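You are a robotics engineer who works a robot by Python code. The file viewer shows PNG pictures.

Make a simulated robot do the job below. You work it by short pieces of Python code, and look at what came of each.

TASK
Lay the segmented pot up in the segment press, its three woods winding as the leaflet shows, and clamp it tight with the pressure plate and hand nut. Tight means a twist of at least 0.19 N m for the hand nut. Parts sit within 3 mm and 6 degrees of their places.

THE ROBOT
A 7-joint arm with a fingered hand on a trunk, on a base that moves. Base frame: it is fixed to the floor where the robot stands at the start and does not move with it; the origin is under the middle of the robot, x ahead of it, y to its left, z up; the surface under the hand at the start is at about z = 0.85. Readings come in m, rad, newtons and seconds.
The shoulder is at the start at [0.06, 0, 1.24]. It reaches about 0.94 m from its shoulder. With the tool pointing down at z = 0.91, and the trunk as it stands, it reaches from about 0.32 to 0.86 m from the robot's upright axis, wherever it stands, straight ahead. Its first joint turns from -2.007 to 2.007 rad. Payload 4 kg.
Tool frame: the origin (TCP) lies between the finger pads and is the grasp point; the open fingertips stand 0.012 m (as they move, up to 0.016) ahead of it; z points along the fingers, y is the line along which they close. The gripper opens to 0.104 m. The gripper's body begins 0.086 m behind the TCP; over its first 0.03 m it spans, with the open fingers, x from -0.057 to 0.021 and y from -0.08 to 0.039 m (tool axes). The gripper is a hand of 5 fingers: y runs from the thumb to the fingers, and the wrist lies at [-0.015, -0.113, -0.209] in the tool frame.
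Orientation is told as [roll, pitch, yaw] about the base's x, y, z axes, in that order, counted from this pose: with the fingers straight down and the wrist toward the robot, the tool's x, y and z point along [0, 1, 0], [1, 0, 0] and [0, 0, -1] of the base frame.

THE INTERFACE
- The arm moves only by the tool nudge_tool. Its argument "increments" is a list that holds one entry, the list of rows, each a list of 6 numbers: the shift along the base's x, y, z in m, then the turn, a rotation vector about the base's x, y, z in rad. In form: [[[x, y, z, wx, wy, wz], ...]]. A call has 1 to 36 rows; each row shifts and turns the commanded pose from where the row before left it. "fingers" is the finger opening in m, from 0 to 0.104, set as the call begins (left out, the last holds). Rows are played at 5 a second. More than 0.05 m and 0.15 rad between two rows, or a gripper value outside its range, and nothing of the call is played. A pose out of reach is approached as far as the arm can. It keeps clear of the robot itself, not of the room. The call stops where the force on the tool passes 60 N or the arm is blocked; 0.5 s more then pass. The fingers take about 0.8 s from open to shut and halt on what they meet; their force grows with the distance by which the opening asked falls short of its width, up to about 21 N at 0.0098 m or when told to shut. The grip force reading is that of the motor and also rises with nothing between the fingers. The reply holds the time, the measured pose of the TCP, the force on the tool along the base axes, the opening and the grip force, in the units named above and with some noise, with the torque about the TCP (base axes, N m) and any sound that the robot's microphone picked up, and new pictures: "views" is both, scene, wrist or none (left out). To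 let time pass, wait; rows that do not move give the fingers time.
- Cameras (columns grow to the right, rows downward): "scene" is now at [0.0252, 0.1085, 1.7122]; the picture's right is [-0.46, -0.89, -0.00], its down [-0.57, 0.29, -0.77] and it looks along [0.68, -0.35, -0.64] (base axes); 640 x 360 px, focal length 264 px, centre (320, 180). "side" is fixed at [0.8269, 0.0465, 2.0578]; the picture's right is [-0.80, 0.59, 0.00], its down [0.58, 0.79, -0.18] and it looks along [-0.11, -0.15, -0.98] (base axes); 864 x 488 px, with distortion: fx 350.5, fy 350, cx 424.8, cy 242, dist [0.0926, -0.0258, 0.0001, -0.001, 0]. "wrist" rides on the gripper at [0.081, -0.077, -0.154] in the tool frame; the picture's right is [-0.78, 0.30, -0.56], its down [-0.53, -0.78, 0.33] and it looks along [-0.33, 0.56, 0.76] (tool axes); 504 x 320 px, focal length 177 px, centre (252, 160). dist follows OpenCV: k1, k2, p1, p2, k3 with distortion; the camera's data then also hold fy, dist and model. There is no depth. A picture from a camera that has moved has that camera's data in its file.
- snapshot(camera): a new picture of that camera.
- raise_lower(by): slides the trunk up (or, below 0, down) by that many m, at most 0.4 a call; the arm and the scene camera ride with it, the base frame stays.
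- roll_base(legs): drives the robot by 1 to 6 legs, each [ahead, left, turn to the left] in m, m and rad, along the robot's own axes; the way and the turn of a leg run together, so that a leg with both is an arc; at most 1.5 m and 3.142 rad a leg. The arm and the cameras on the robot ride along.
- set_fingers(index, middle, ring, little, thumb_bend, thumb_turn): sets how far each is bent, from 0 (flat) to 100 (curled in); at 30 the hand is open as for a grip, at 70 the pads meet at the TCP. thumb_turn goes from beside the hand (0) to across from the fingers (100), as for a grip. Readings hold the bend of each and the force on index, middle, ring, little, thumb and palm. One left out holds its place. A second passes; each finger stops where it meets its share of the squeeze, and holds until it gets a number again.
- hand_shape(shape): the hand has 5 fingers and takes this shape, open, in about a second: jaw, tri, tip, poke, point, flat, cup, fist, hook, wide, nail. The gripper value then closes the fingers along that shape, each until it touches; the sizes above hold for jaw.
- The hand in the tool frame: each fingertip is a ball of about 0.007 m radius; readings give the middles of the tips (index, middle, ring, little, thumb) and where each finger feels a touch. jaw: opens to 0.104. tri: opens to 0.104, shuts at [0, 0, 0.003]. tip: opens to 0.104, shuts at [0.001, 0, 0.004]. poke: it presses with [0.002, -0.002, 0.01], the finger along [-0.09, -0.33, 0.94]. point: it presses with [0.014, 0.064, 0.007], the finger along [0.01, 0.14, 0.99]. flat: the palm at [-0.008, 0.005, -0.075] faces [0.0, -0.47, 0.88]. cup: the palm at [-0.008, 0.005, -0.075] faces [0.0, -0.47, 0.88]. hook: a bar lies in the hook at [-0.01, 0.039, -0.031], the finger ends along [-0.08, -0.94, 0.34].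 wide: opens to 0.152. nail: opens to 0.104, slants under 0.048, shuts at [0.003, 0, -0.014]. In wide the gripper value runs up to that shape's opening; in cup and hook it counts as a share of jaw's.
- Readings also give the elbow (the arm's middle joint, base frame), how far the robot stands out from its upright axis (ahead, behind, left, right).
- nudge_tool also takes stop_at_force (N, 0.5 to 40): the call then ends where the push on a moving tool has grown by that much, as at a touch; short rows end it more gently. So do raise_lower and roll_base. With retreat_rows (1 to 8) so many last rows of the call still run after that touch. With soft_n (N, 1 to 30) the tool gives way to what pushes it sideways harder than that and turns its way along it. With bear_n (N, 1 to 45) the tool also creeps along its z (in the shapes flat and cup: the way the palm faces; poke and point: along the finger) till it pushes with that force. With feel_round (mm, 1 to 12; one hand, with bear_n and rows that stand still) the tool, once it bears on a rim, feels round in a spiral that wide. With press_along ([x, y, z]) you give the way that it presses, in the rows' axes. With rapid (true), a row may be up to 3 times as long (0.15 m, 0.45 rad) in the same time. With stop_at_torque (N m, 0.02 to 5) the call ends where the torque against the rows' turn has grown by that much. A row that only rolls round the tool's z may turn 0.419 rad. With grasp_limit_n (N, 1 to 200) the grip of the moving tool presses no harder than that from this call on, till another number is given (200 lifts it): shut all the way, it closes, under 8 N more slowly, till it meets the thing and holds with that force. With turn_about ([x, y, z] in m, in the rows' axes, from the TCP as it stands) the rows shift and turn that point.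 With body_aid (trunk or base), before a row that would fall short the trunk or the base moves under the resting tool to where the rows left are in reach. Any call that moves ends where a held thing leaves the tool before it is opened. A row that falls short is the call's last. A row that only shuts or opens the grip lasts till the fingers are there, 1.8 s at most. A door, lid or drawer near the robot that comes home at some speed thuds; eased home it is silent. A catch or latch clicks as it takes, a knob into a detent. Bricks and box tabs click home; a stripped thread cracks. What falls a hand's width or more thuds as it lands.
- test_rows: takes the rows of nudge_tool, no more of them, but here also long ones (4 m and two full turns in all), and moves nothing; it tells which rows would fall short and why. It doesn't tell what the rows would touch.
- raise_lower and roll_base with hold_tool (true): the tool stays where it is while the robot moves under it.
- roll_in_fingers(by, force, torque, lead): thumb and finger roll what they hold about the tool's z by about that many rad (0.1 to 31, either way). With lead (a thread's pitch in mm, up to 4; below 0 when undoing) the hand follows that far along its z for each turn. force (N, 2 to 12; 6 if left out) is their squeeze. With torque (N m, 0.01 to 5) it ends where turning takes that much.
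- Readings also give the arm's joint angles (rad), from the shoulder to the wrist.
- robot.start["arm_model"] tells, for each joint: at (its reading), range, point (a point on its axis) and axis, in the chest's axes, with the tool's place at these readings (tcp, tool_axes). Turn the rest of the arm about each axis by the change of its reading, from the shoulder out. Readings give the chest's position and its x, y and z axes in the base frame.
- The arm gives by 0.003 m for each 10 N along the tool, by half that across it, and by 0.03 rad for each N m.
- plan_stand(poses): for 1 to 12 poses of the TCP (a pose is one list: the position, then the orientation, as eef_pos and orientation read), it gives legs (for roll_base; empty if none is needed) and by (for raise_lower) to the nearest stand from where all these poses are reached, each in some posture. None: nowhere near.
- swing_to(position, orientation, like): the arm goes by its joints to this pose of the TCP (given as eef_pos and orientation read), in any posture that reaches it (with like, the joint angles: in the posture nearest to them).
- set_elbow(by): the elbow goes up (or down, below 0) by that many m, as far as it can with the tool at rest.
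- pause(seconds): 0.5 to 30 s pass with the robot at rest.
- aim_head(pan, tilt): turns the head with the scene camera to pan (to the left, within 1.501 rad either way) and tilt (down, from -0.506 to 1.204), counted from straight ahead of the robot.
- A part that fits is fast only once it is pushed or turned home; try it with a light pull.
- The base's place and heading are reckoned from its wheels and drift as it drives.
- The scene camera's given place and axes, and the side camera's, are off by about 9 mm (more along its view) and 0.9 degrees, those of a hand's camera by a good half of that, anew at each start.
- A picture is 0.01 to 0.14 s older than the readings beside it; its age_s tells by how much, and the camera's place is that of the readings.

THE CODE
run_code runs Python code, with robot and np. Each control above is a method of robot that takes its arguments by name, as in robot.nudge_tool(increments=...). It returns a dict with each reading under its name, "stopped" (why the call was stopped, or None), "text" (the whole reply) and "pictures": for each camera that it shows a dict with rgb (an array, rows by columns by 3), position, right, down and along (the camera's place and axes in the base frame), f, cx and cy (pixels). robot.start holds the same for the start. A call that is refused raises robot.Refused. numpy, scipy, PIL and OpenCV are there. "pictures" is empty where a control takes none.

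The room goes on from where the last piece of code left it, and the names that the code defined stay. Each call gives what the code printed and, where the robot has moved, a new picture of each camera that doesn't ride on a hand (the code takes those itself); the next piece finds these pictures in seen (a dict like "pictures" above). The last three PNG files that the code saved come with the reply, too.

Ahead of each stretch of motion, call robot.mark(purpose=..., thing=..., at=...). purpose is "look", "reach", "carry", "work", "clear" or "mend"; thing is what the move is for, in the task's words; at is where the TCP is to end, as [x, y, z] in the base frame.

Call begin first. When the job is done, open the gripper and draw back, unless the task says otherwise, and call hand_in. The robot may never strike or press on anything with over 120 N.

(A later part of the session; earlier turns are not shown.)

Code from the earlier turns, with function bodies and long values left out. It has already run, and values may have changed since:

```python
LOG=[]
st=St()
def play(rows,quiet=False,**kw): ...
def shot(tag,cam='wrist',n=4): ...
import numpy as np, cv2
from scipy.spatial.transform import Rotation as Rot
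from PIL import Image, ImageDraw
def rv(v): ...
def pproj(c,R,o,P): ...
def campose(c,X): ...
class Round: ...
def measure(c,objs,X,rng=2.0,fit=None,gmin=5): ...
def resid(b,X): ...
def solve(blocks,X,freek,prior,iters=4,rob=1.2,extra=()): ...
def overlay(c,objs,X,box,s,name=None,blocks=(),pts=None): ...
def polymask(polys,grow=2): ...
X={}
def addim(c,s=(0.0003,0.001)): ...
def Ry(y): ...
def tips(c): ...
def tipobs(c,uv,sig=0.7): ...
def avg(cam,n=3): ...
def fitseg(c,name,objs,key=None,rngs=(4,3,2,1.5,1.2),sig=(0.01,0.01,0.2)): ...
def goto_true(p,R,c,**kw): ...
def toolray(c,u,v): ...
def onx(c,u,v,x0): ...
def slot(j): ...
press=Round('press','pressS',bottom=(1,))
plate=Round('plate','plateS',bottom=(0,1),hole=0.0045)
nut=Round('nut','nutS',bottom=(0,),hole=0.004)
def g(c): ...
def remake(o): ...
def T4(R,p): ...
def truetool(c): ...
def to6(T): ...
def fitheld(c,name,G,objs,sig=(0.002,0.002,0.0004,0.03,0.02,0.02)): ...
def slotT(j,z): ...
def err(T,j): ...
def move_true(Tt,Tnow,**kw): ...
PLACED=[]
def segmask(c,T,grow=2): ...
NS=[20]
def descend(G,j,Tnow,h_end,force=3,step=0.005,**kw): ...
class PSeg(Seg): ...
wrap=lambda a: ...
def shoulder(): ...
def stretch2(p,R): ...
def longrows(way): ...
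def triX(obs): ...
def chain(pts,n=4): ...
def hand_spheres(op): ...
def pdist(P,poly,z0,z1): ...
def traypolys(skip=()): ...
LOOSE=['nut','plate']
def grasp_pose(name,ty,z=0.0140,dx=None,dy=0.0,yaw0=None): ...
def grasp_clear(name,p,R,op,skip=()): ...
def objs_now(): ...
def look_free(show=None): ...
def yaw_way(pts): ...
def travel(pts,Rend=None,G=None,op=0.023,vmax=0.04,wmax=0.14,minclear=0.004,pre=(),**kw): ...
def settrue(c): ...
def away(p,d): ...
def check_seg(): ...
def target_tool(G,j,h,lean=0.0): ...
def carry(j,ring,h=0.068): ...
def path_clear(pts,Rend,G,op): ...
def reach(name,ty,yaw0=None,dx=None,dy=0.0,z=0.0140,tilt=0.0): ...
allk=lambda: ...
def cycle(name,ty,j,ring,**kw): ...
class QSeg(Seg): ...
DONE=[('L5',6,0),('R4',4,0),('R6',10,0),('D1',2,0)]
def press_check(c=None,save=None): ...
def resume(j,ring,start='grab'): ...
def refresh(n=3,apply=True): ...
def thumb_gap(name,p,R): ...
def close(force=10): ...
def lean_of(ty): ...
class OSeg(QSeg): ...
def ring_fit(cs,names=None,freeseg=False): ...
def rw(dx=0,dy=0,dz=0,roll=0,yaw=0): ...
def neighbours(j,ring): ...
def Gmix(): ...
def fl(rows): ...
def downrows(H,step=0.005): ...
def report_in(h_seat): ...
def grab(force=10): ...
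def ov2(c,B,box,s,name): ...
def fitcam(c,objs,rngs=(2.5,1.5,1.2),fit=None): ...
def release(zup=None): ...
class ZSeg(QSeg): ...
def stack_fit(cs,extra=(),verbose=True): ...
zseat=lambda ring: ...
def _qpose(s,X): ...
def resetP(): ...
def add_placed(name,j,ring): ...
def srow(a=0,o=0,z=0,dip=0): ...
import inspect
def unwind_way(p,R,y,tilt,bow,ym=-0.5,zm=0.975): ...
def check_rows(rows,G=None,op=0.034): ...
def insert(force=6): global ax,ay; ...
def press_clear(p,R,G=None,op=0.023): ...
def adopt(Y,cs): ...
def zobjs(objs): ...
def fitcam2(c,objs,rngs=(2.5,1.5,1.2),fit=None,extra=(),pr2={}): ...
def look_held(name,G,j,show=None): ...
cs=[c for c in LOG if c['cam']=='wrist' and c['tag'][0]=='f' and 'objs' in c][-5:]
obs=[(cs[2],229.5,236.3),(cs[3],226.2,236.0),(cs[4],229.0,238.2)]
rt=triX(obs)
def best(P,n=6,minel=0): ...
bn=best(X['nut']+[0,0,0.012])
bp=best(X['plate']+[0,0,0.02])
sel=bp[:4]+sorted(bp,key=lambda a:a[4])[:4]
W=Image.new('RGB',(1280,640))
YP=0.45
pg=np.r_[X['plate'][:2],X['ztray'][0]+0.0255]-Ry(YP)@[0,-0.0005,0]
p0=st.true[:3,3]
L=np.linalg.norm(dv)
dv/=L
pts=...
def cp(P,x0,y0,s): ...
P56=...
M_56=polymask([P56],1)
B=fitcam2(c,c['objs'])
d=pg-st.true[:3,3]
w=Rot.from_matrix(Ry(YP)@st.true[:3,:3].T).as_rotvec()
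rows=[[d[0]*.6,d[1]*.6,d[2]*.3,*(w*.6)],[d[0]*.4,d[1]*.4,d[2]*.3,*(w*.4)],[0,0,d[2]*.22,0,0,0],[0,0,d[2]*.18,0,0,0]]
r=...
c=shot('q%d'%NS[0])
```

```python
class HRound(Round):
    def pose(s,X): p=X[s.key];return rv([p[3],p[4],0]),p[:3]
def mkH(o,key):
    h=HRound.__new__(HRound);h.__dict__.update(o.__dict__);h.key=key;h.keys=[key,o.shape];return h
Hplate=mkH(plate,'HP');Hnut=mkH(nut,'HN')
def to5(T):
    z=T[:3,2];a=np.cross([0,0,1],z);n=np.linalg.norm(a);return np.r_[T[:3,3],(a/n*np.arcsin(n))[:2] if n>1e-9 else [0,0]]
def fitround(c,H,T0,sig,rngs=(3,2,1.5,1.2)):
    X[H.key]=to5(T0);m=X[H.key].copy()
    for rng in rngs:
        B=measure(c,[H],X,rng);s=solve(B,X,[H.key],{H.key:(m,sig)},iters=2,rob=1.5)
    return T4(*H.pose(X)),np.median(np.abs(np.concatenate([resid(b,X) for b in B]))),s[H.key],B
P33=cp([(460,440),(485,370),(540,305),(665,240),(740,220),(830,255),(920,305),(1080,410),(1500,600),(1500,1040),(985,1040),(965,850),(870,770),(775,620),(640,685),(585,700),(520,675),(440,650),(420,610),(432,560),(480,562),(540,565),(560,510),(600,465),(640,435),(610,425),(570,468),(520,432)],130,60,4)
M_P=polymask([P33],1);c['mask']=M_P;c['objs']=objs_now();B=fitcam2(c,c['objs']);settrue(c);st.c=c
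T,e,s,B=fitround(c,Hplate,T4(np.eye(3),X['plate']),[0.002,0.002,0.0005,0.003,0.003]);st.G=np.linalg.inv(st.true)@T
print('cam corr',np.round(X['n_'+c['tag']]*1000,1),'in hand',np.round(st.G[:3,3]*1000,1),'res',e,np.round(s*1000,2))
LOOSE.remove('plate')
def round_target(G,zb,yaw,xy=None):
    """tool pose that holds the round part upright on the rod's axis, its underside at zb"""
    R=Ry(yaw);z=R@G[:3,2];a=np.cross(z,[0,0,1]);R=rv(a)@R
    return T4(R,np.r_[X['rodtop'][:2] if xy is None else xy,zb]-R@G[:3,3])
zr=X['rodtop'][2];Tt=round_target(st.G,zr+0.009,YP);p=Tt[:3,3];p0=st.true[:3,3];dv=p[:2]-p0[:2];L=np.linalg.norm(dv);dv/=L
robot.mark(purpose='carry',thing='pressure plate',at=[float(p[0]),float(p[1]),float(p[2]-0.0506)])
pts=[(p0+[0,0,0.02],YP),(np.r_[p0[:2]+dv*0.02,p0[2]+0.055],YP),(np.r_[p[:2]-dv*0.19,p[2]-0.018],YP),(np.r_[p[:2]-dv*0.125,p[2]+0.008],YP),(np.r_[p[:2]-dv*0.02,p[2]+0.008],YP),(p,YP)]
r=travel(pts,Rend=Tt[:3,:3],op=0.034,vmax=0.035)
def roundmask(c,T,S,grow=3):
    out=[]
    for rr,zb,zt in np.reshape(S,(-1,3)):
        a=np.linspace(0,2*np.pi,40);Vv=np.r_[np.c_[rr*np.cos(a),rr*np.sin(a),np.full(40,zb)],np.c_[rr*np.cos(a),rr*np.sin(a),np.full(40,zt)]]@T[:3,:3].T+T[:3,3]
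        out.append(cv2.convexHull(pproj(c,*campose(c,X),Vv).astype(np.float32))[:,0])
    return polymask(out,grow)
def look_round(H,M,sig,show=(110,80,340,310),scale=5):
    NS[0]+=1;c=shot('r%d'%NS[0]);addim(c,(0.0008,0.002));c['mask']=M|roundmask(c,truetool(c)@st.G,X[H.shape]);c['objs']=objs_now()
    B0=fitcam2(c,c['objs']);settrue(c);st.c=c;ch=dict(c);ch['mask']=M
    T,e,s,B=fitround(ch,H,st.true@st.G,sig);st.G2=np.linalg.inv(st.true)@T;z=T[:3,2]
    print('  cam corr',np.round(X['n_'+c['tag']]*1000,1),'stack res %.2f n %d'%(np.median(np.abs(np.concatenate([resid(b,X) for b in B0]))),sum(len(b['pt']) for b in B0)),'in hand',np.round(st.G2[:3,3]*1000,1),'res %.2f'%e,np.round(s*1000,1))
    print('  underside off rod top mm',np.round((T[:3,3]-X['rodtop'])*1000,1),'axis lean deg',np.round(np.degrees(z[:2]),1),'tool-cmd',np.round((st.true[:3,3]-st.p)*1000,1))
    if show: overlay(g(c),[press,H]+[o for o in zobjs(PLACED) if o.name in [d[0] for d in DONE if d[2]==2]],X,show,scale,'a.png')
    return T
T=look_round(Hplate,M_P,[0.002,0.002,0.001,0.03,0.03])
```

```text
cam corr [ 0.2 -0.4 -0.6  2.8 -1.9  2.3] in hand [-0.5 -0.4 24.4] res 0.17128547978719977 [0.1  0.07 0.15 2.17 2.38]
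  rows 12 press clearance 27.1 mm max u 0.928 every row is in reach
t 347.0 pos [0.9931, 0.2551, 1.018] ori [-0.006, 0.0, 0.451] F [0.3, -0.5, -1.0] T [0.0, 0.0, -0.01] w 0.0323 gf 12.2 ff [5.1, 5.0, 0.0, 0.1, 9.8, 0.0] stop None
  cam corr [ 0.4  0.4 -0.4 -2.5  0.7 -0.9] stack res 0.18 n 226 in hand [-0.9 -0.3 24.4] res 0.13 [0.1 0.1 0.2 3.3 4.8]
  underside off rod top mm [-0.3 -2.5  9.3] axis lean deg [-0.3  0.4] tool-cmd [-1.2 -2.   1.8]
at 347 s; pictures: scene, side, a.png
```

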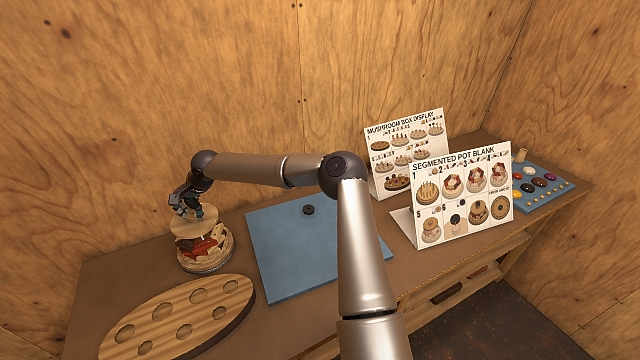

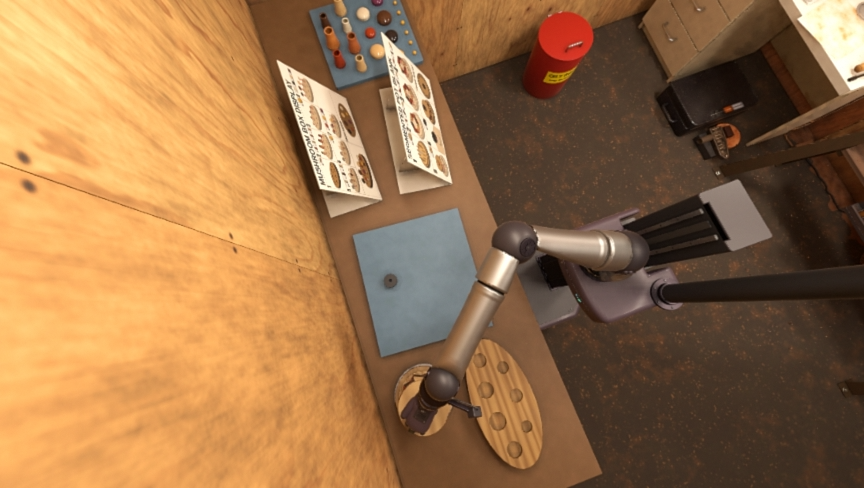

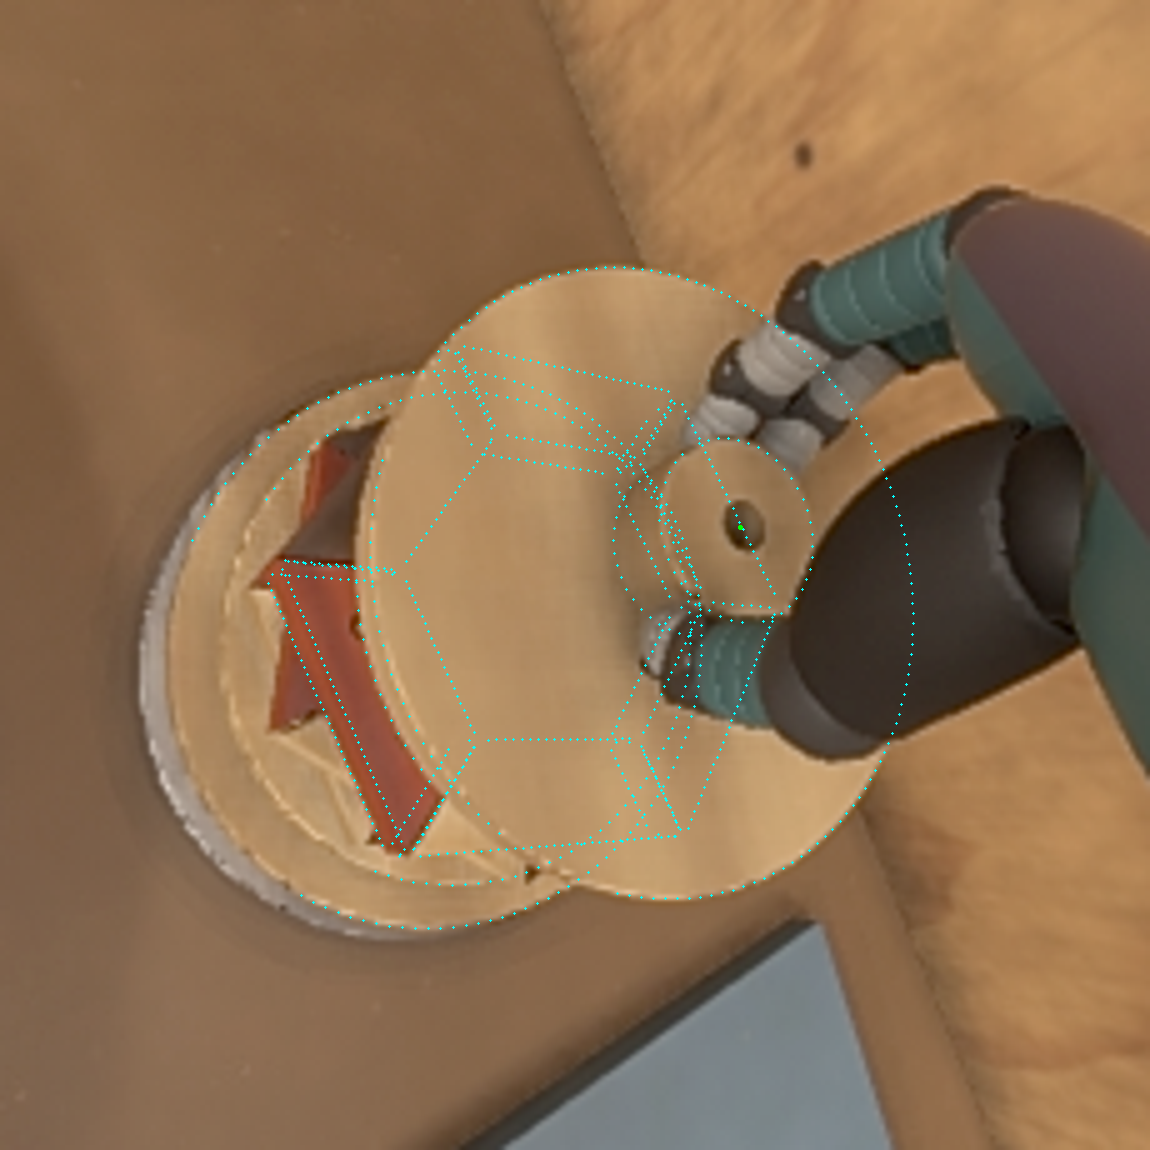

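```python
def to_round(zb,yaw,G=None):
    T1=round_target(st.G2 if G is None else G,zb,yaw);Tn=st.true
    return T1[:3,3]-Tn[:3,3],Rot.from_matrix(T1[:3,:3]@Tn[:3,:3].T).as_rotvec()
d,w=to_round(zr+0.0035,YP)
r=play(fl([[d[0]*.6,d[1]*.6,d[2]*.5,*(w*.6)],[d[0]*.4,d[1]*.4,d[2]*.5,*(w*.4)]]),stop_at_force=4)
T=look_round(Hplate,M_P,[0.002,0.002,0.001,0.03,0.03],show=None)
off=T[:3,3]-X['rodtop']
if not r['stopped'] and np.linalg.norm(off[:2])<0.0015:
    H=T[2,3]-(X['press'][2]+0.0563)
    rows=[[-off[0],-off[1],-0.0015,0,0,0]]+downrows(0.009,0.003)+downrows(H-0.0105+0.0015,0.005)
    r=play(fl(rows),stop_at_force=5)
    T=look_round(Hplate,M_P,[0.002,0.002,0.002,0.03,0.03]);print('underside over press',T[2,3]-X['press'][2])
```

```text
t 348.1 pos [0.9931, 0.2571, 1.0122] ori [0.002, 0.003, 0.451] F [-0.2, -0.6, -1.4] T [-0.01, -0.03, -0.03] w 0.0323 gf 12.1 ff [5.0, 5.0, 0.0, 0.0, 9.8, 0.0] stop None
  cam corr [ 0.  -0.1 -0.4 -3.4  0.7 -0.2] stack res 0.18 n 231 in hand [-0.9 -0.3 24.4] res 0.13 [0.1 0.1 0.2 3.3 4.7]
  underside off rod top mm [ 0.2 -0.6  4. ] axis lean deg [ 0.1 -0.1] tool-cmd [-0.9 -2.6  2.3]
t 350.9 pos [0.9938, 0.259, 0.9683] ori [0.002, 0.002, 0.451] F [0.2, 0.5, 2.3] T [-0.03, 0.03, -0.05] w 0.0323 gf 11.9 ff [5.2, 5.3, 0.0, 0.1, 11.4, 0.0] stop None
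  cam corr [-0.2  0.3 -0.9 -1.9 -1.  -0.1] stack res 0.19 n 187 in hand [-1.  -0.4 24. ] res 0.12 [0.1 0.1 0.2 3.6 4.5]
  underside off rod top mm [  0.2   0.3 -39.8] axis lean deg [0.  0.5] tool-cmd [-0.7 -2.1  5. ]
underside over press 0.057849923819526916
at 351 s; pictures: scene, side, a.png
```

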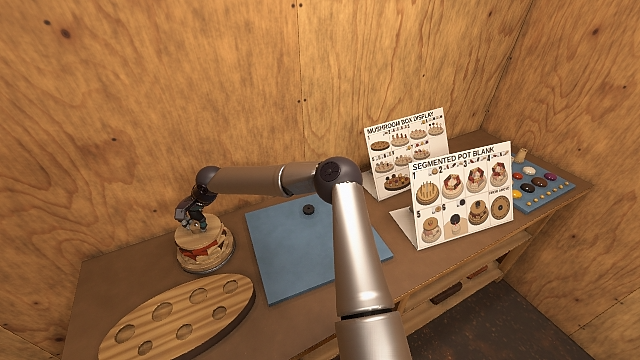

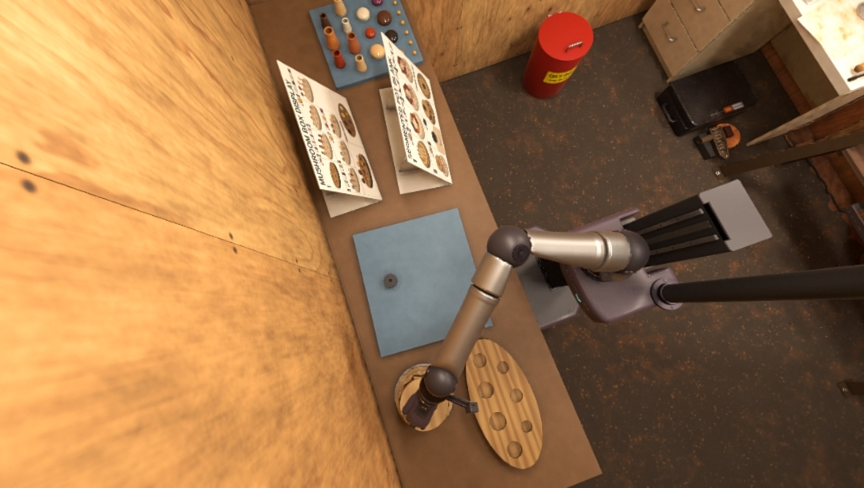

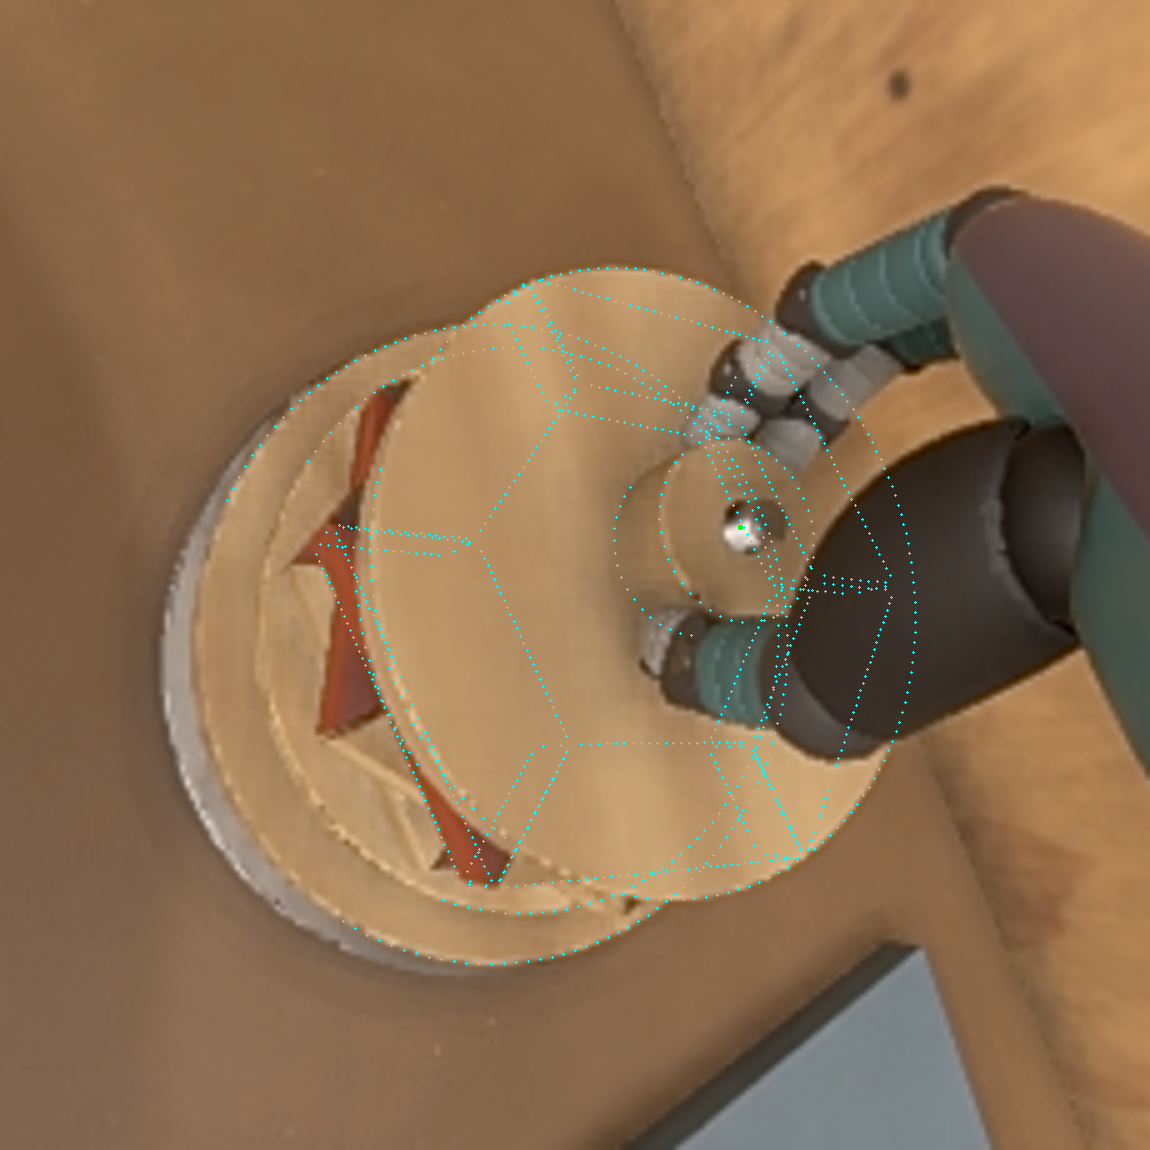

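```python
p0=st.true[:3,3].copy()
robot.mark(purpose='clear',thing='pressure plate',at=[float(p0[0]),float(p0[1]),1.01])
r=play(fl([[0,0,0.0005,0,0,0],[0,0,0.0035,0,0,0],[0,0,0.012,0,0,0],[0,0,0.016,0,0,0],[0,0,0.01,0,0,0]]),fingers=0.06)
X['plate0']=X['plate'].copy();X['plate']=np.r_[X['rodtop'][:2],X['press'][2]+0.0565];LOOSE.append('plate')
NS[0]+=1;c=shot('f%d'%NS[0]);addim(c,(0.0008,0.002));c['mask']=M_56|polymask([P56+[-1,-2],P56+[-1,2]],1);c['objs']=objs_now()
B=fitcam2(c,c['objs'],extra=['plate'],pr2={'plate':(X['plate'].copy(),[0.001,0.001,0.002])});settrue(c);st.c=c;cpl=c
print('cam corr',np.round(X['n_'+c['tag']]*1000,1),'plate rel press',np.round((X['plate']-X['press'])*1000,1))
overlay(g(c),[press,plate],X,(110,80,340,310),5,'b.png')
YN=0.6;pn=np.r_[X['nut'][:2],X['ztray'][0]+0.0183]-Ry(YN)@[0,-0.0005,0]
robot.mark(purpose='reach',thing='hand nut',at=[float(v) for v in pn])
p0=st.true[:3,3];dv=pn[:2]-p0[:2];L=np.linalg.norm(dv);dv/=L
pts=[(np.r_[p0[:2]+dv*0.04,p0[2]+0.003],st.yaw),(np.r_[p0[:2]+dv*0.12,p0[2]],st.yaw+0.04),(np.r_[pn[:2]-dv*0.02,0.945],YN),(np.r_[pn[:2],0.917],YN)]
r=travel(pts,op=0.06,minclear=0.008);print(r['joint angles'],r['elbow'])
NS[0]+=1;c=shot('q%d'%NS[0]);addim(c,(0.0008,0.002));M_60=cpl['mask'];c['mask']=M_60;c['objs']=objs_now()
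B=fitcam2(c,c['objs']);settrue(c);st.c=c
print('cam corr',np.round(X['n_'+c['tag']]*1000,1),'res',np.median(np.abs(np.concatenate([resid(b,X) for b in B]))),'true',st.true[:3,3],'target',pn)
overlay(g(c),[nut],X,(180,110,330,250),7,'a.png')
```

```text
t 354.2 pos [0.994, 0.2584, 1.0081] ori [0.002, 0.003, 0.451] F [0.7, -0.1, -0.9] T [-0.03, 0.0, 0.01] w 0.0589 gf 0.1 ff [0.0, 0.0, 0.0, 0.1, 0.0, 0.0] stop None
cam corr [-0.1 -0.6  0.4 -1.3 -0.8 -0.4] plate rel press [ 0.6  1.  57.7]
  rows 12 press clearance 20.3 mm max u 0.928 every row is in reach
t 357.9 pos [0.8656, -0.0992, 0.915] ori [0.01, 0.0, 0.597] F [-0.3, -0.1, -0.1] T [-0.02, 0.06, -0.02] w 0.0589 gf 0.1 ff [0.0, 0.1, 0.0, 0.1, 0.0, 0.0] stop None
[0.946, 1.477, 1.361, 1.018, -0.834, 1.047, -1.012] [0.4429, -0.0964, 1.1728]
cam corr [-1.5  0.  -0.7  1.5 -0.2  1.4] res 0.20793950150680304 true [ 0.8649 -0.1003  0.9166] target [ 0.8663 -0.1004  0.8868]
at 358 s; pictures: scene, side, b.png, a.png
```

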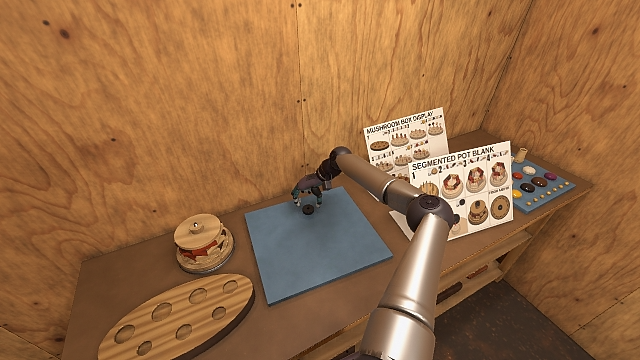

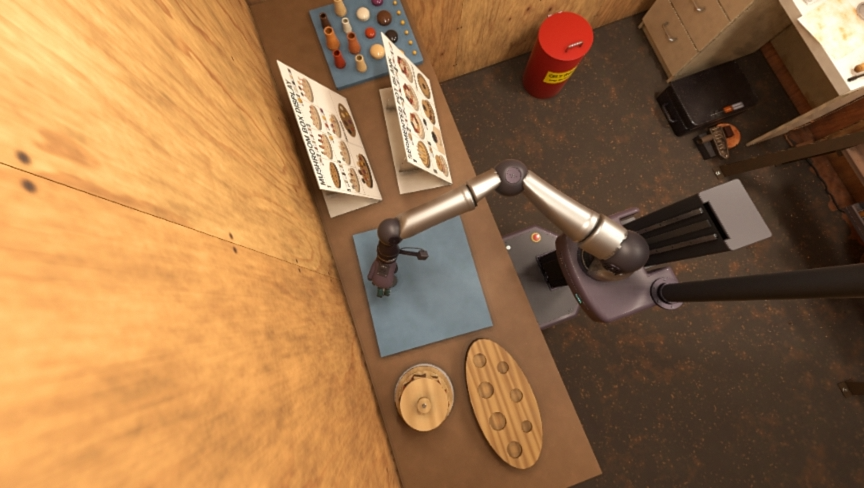

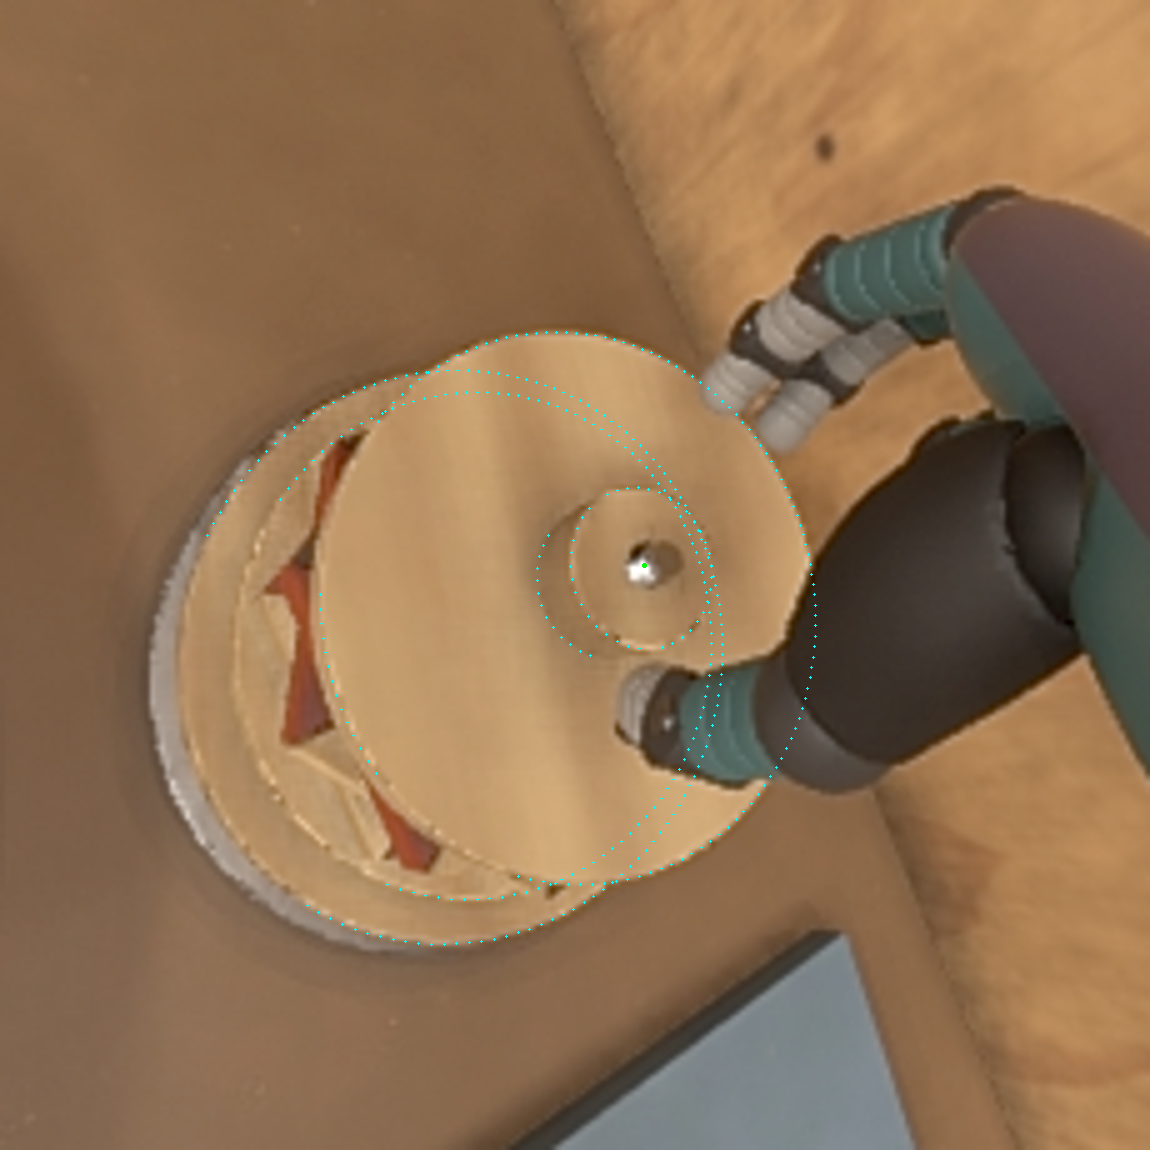

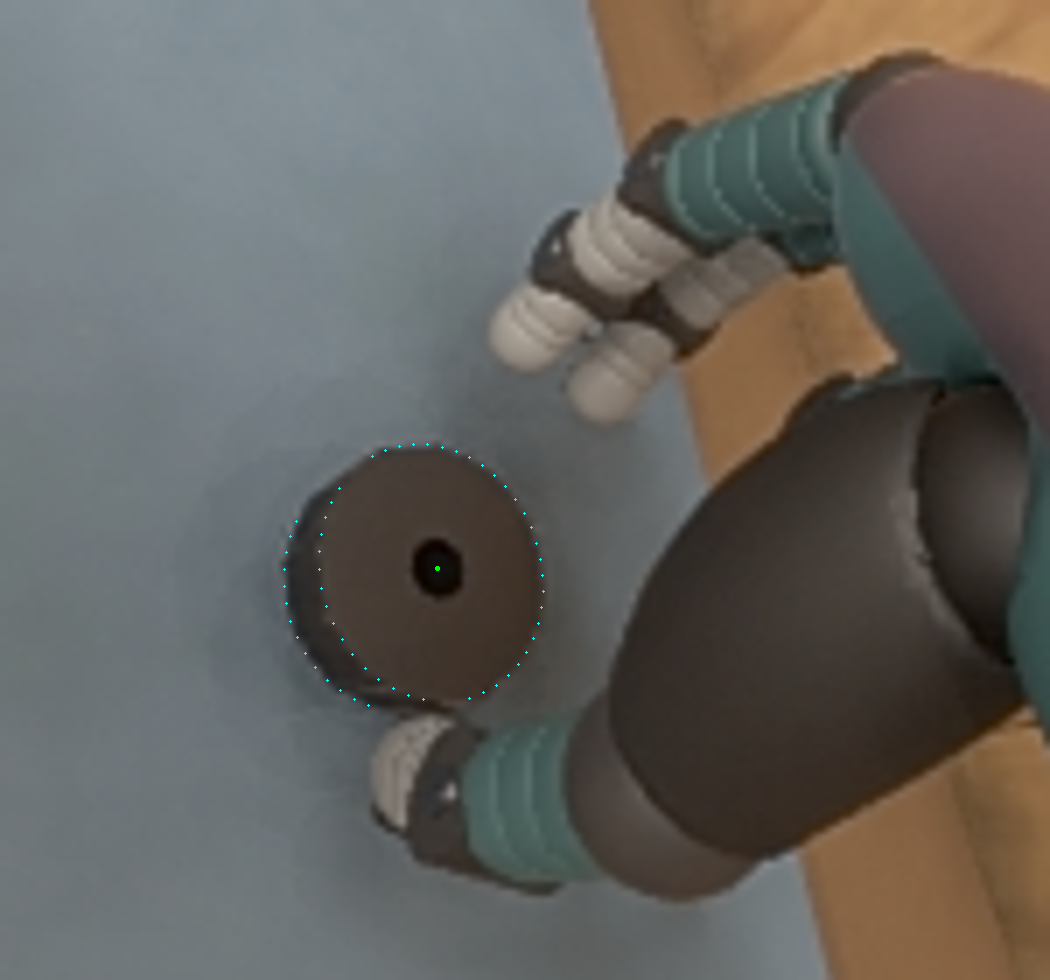

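```python
d=pn+[0,0,0.0005]-st.true[:3,3];w=Rot.from_matrix(Ry(YN)@st.true[:3,:3].T).as_rotvec();print(d,w)
rows=[[d[0]*.6,d[1]*.6,d[2]*.3,*(w*.6)],[d[0]*.4,d[1]*.4,d[2]*.3,*(w*.4)],[0,0,d[2]*.22,0,0,0],[0,0,d[2]*.18,0,0,0]]
r=play(fl(rows),stop_at_force=5)
if not r['stopped'] and max(r['finger forces'])<2:
    r=play([[0.]*6],fingers=0.0,grasp_limit_n=12);print(r.get('touch'),r['fingertips'])
NS[0]+=1;c=shot('q%d'%NS[0]);addim(c,(0.0008,0.002))
overlay(g(c),[nut],X,(180,110,330,250),7,'a.png')
```

```text
[ 0.0014 -0.0001 -0.0293] [-0.0094 -0.0038  0.0033]
t 359.6 pos [0.8676, -0.0997, 0.887] ori [-0.001, -0.002, 0.608] F [-0.7, -0.1, 0.0] T [0.02, 0.03, 0.02] w 0.0589 gf 0.0 ff [0.0, 0.0, 0.0, 0.0, 0.1, 0.1] stop None
t 361.1 pos [0.8674, -0.0999, 0.8867] ori [0.001, -0.002, 0.606] F [-0.3, 0.4, 1.4] T [0.03, 0.03, -0.01] w 0.039 gf 11.7 ff [4.8, 6.0, 0.0, 0.0, 10.6, 0.2] stop None
[[0.0068, 0.0197, 0.0035], [-0.0082, 0.0216, 0.0035], None, None, [-0.0005, -0.0226, 0.0029]] [[0.0085, 0.0252, 0.0038], [-0.0088, 0.0256, 0.0036], [-0.0244, -0.0064, -0.0589], [-0.0355, -0.0078, -0.0649], [-0.0002, -0.0282, 0.0034]]
at 361 s; pictures: scene, side, a.png
```

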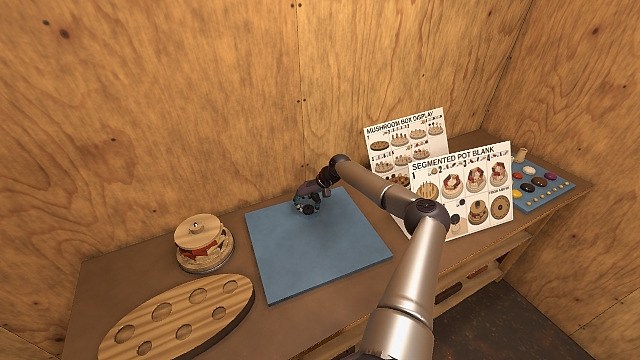

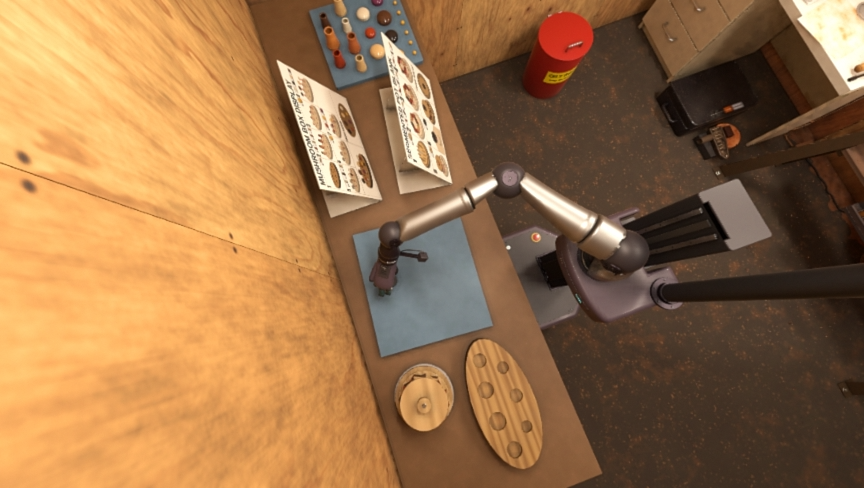

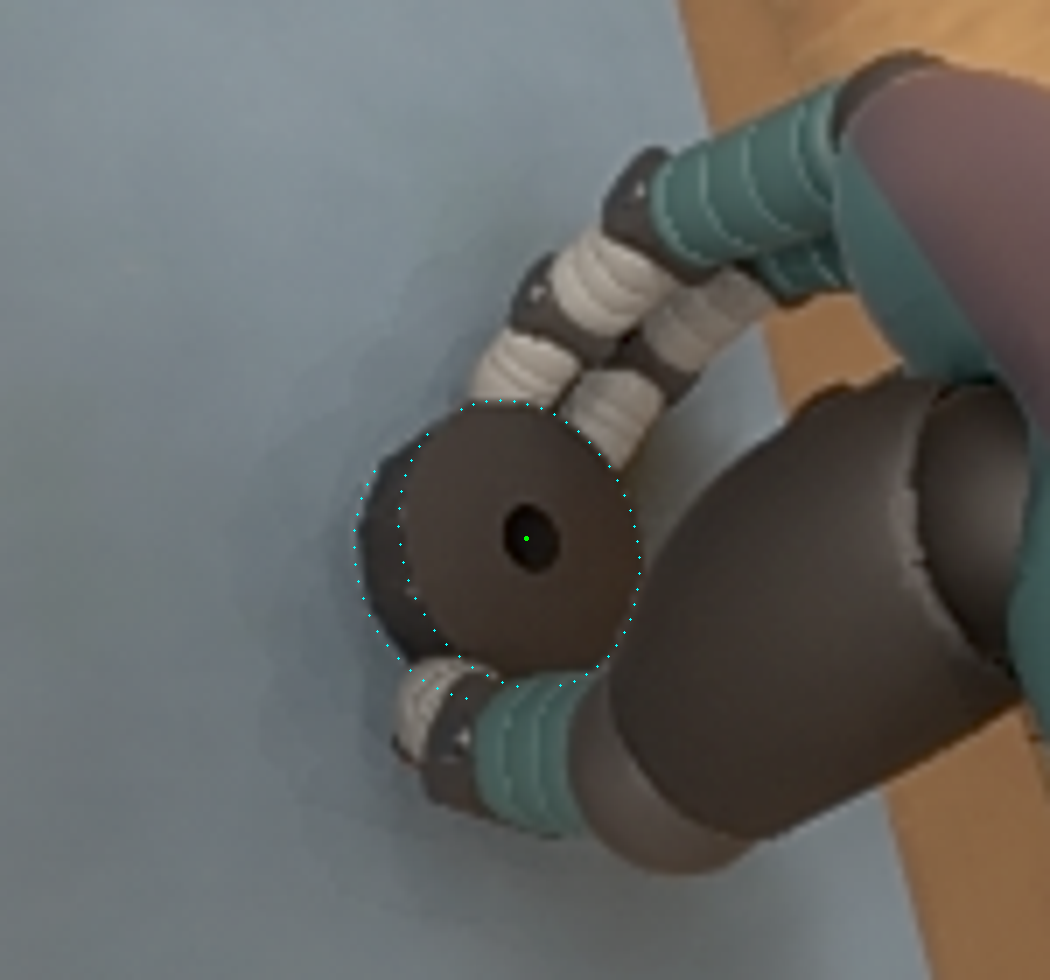

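```python
P39=cp([(460,400),(500,280),(600,185),(640,135),(830,70),(900,40),(1050,70),(2300,700),(2300,1500),(1100,1500),(930,980),(880,810),(760,860),(680,885),(560,850),(420,810),(385,740),(395,670),(450,650),(510,672),(590,660),(635,590),(665,520),(620,480),(565,410),(520,392)],180,110,7)
M_N=polymask([P39],1)|polymask([P33[P33[:,0]>300]],1);c['mask']=M_N;c['objs']=objs_now();B=fitcam2(c,c['objs']);settrue(c);st.c=c
T,e,s,B=fitround(c,Hnut,T4(np.eye(3),X['nut']),[0.002,0.002,0.0003,0.003,0.003]);st.G=np.linalg.inv(st.true)@T
print('cam corr',np.round(X['n_'+c['tag']]*1000,1),'in hand',np.round(st.G[:3,3]*1000,1),'res',e,np.round(s*1000,2))
LOOSE.remove('nut');YS=1.15
Tt=round_target(st.G,zr+0.009,YS);p=Tt[:3,3];p0=st.true[:3,3];dv=p[:2]-p0[:2];L=np.linalg.norm(dv);dv/=L
robot.mark(purpose='carry',thing='hand nut',at=[float(p[0]),float(p[1]),float(p[2]-0.009)])
pts=[(p0+[0,0,0.018],YN),(np.r_[p0[:2]+dv*0.025,p0[2]+0.05],YN+0.04),(np.r_[p[:2]-dv*0.14,p[2]+0.002],YS-0.15),(np.r_[p[:2]-dv*0.06,p[2]+0.008],YS-0.03),(np.r_[p[:2]-dv*0.015,p[2]+0.007],YS),(p,YS)]
r=travel(pts,Rend=Tt[:3,:3],op=0.04,vmax=0.04);print(r['joint angles'])
T=look_round(Hnut,M_N,[0.002,0.002,0.0005,0.02,0.02])
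```

```text
cam corr [-0.6 -0.  -0.2 -0.2 -0.1  2.4] in hand [-1.  -1.1 18.9] res 0.1438251637605194 [0.24 0.17 0.29 2.99 2.97]
  rows 12 press clearance 23.3 mm max u 0.901 every row is in reach
t 365.1 pos [0.9928, 0.2574, 1.0136] ori [-0.002, -0.008, 1.147] F [-0.6, 0.1, -0.2] T [0.01, -0.07, 0.01] w 0.0369 gf 12.4 ff [5.3, 6.6, 0.0, 0.1, 11.5, 0.0] stop None
[0.26, 1.365, 1.433, 0.817, -0.803, 1.21, -0.974]
  cam corr [ 0.7 -0.9 -1.4 -3.  -2.3  0.1] stack res 0.19 n 338 in hand [-0.8 -1.7 19. ] res 0.16 [ 0.4  0.4  0.4 18.5 12.7]
  underside off rod top mm [ 0.8 -1.3  9. ] axis lean deg [0.5 0. ] tool-cmd [-0.4 -1.5  2.3]
at 365 s; pictures: scene, side, a.png
```

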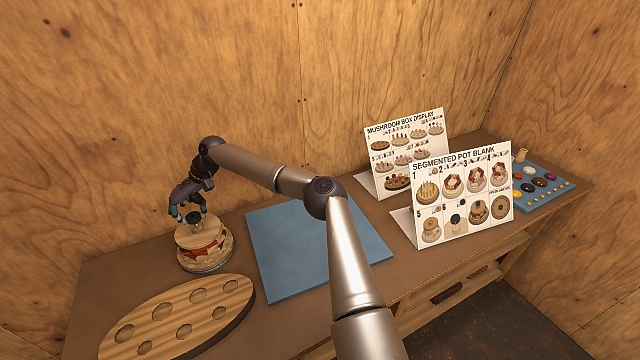

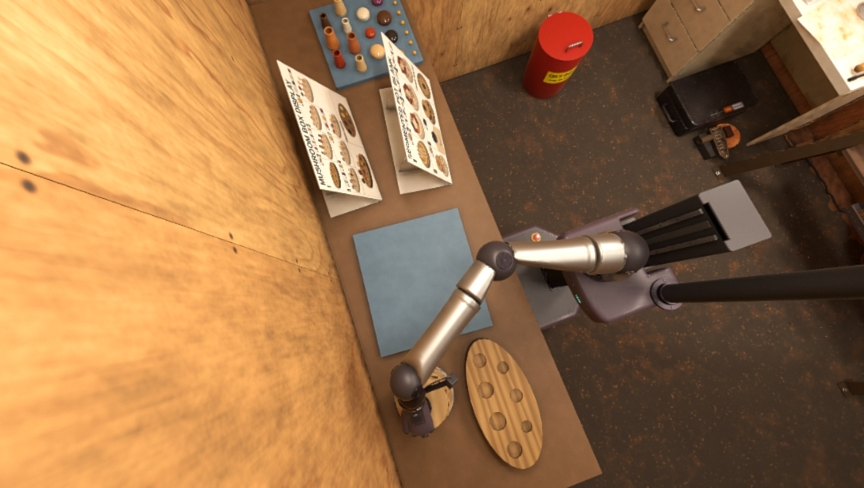

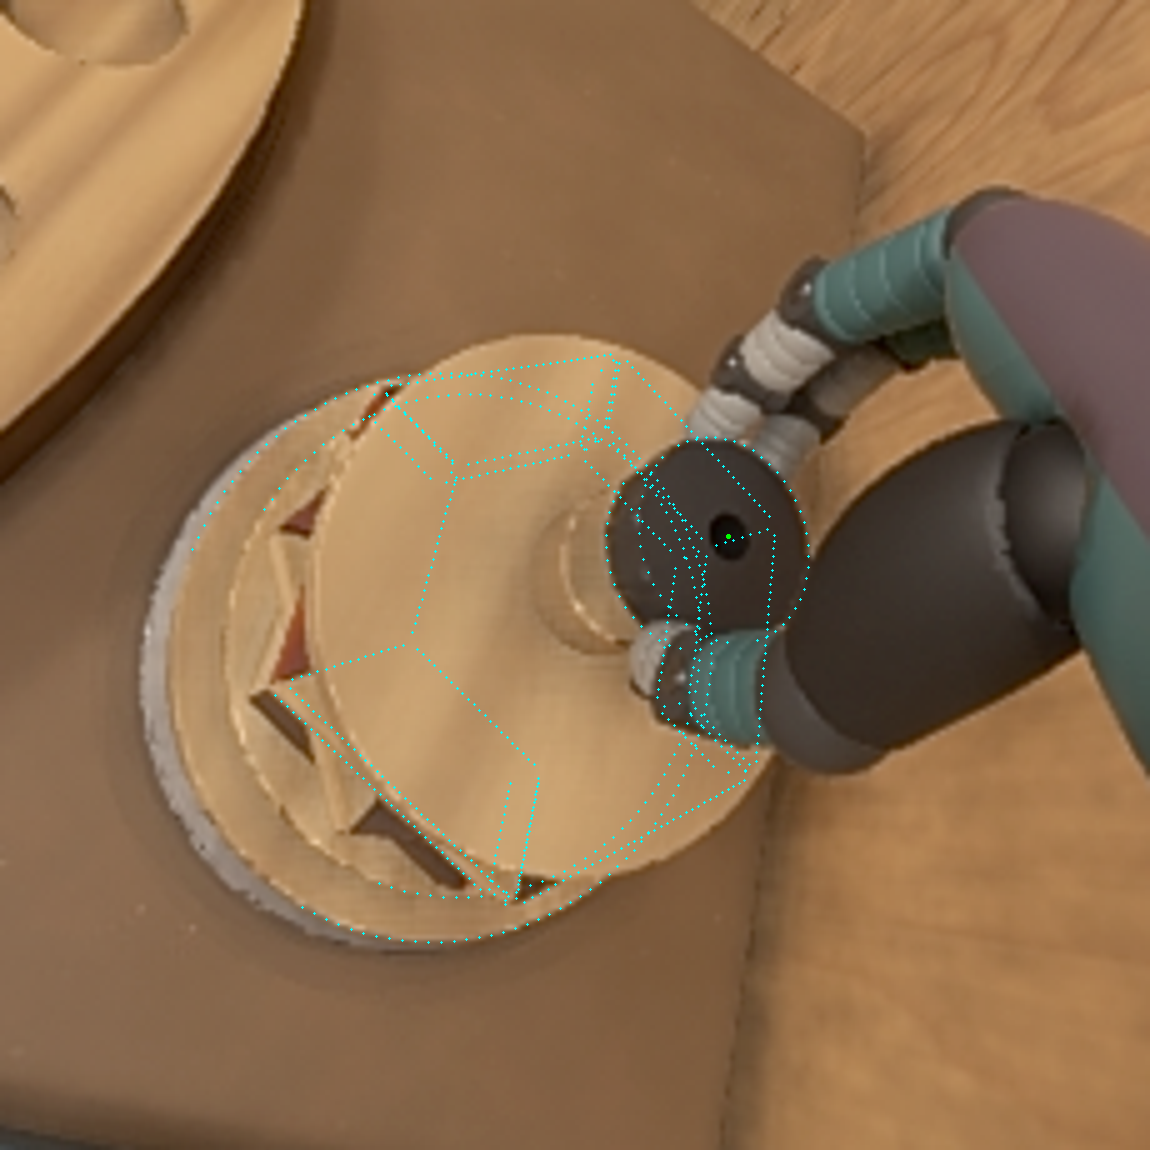

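```python
SG=[0.002,0.002,0.0004,0.006,0.006]
T=look_round(Hnut,M_N,SG,show=None)
d,w=to_round(zr+0.004,YS)
r=play(fl([[d[0]*.6,d[1]*.6,d[2]*.5,*(w*.6)],[d[0]*.4,d[1]*.4,d[2]*.5,*(w*.4)]]),stop_at_force=3)
T=look_round(Hnut,M_N,SG,show=None);off=T[:3,3]-X['rodtop']
if not r['stopped'] and np.linalg.norm(off[:2])<0.0015:
    rows=[[-off[0],-off[1],-0.001,0,0,0]]+downrows(0.012,0.001)
    r=play(fl(rows),stop_at_force=3);print(r['text'])
    T=look_round(Hnut,M_N,SG)
```

```text
cam corr [ 0.7 -0.9 -1.4 -3.  -2.3  0.1] stack res 0.20 n 339 in hand [-1.  -1.6 19. ] res 0.19 [0.3 0.2 0.4 6.  5.7]
  underside off rod top mm [ 0.9 -1.2  9. ] axis lean deg [-0.1 -0.1] tool-cmd [-0.4 -1.5  2.3]
t 366.0 pos [0.9922, 0.259, 1.0077] ori [-0.003, -0.004, 1.156] F [0.2, 0.3, 0.1] T [0.03, -0.01, 0.0] w 0.0369 gf 11.9 ff [5.3, 6.6, 0.0, 0.1, 11.4, 0.0] stop None
  cam corr [ 0.4 -1.1 -1.2 -3.5 -1.6  0.1] stack res 0.20 n 389 in hand [-1.  -1.5 19. ] res 0.20 [0.3 0.2 0.4 6.  5.7]
  underside off rod top mm [-1.  -0.1  4.1] axis lean deg [-0.  0.] tool-cmd [-1.4 -1.6  2.5]
t 368.3 pos [0.9926, 0.2599, 1.0023] ori [-0.001, -0.004, 1.157] F [-0.1, -0.9, 0.2] T [-0.01, 0.01, 0.01] w 0.0372 gf 11.5 ff [5.3, 6.9, 0.1, 0.1, 11.9, 0.1] stop stopped in row 9: the force on the tool changed by as much as was asked; the commanded pose now lies on the row's line, as far along as the tool got
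t: 368.3
eef_pos: [0.9926, 0.2599, 1.0023]
orientation: [-0.001, -0.004, 1.157]
contact_force: [-0.1, -0.9, 0.2]
torque: [-0.01, 0.01, 0.01]
gripper_width: 0.0372
gripper_force: 11.5
shape: tri
bend: [57.0, 57.0, 100.0, 100.0, 55.0, 100.0]
finger forces: [5.3, 6.9, 0.1, 0.1, 11.9, 0.1]
fingertips: [[0.0092, 0.0236, 0.0043], [-0.0079, 0.0233, 0.0043], [-0.0248, -0.0035, -0.0662], [-0.0371, -0.0051, -0.0699], [-0.0002, -0.0282, 0.0034]]
touch: [[0.0067, 0.0187, 0.0041], [-0.0069, 0.0202, 0.0044], -, -, [-0.0009, -0.0239, 0.0029]]
joint angles: [0.257, 1.379, 1.424, 0.819, -0.801, 1.201, -0.986]
elbow: [0.6213, 0.055, 1.2024]
joints allow a turn about the tool's z of: [2.967, -0.349]
trunk travel left (down, up): [-0.717, 0.273]
robot x, y, heading: [0.2654, 0.2512, -0.282]
stands out: [0.758, 0.276, 0.276, 0.276]
chest position: [0.2708, 0.2505, 1.1356]
chest axes: [[0.9595, -0.2817, -0.0022], [0.2817, 0.9595, -0.0006], [0.0023, -0.0001, 1.0]]
head pan, tilt: [-0.476, 0.696]
stopped in row 9: the force on the tool changed by as much as was asked; the commanded pose now lies on the row's line, as far along as the tool got
  cam corr [ 0.3 -1.1  0.8 -3.  -1.6  1.8] stack res 0.19 n 392 in hand [-1.  -1.7 18.9] res 0.14 [0.3 0.2 0.4 6.  5.6]
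  underside off rod top mm [ 0.3  0.2 -1.2] axis lean deg [-0.   0.1] tool-cmd [-0.1 -2.6  1.1]
at 368 s; pictures: scene, side, a.png
```

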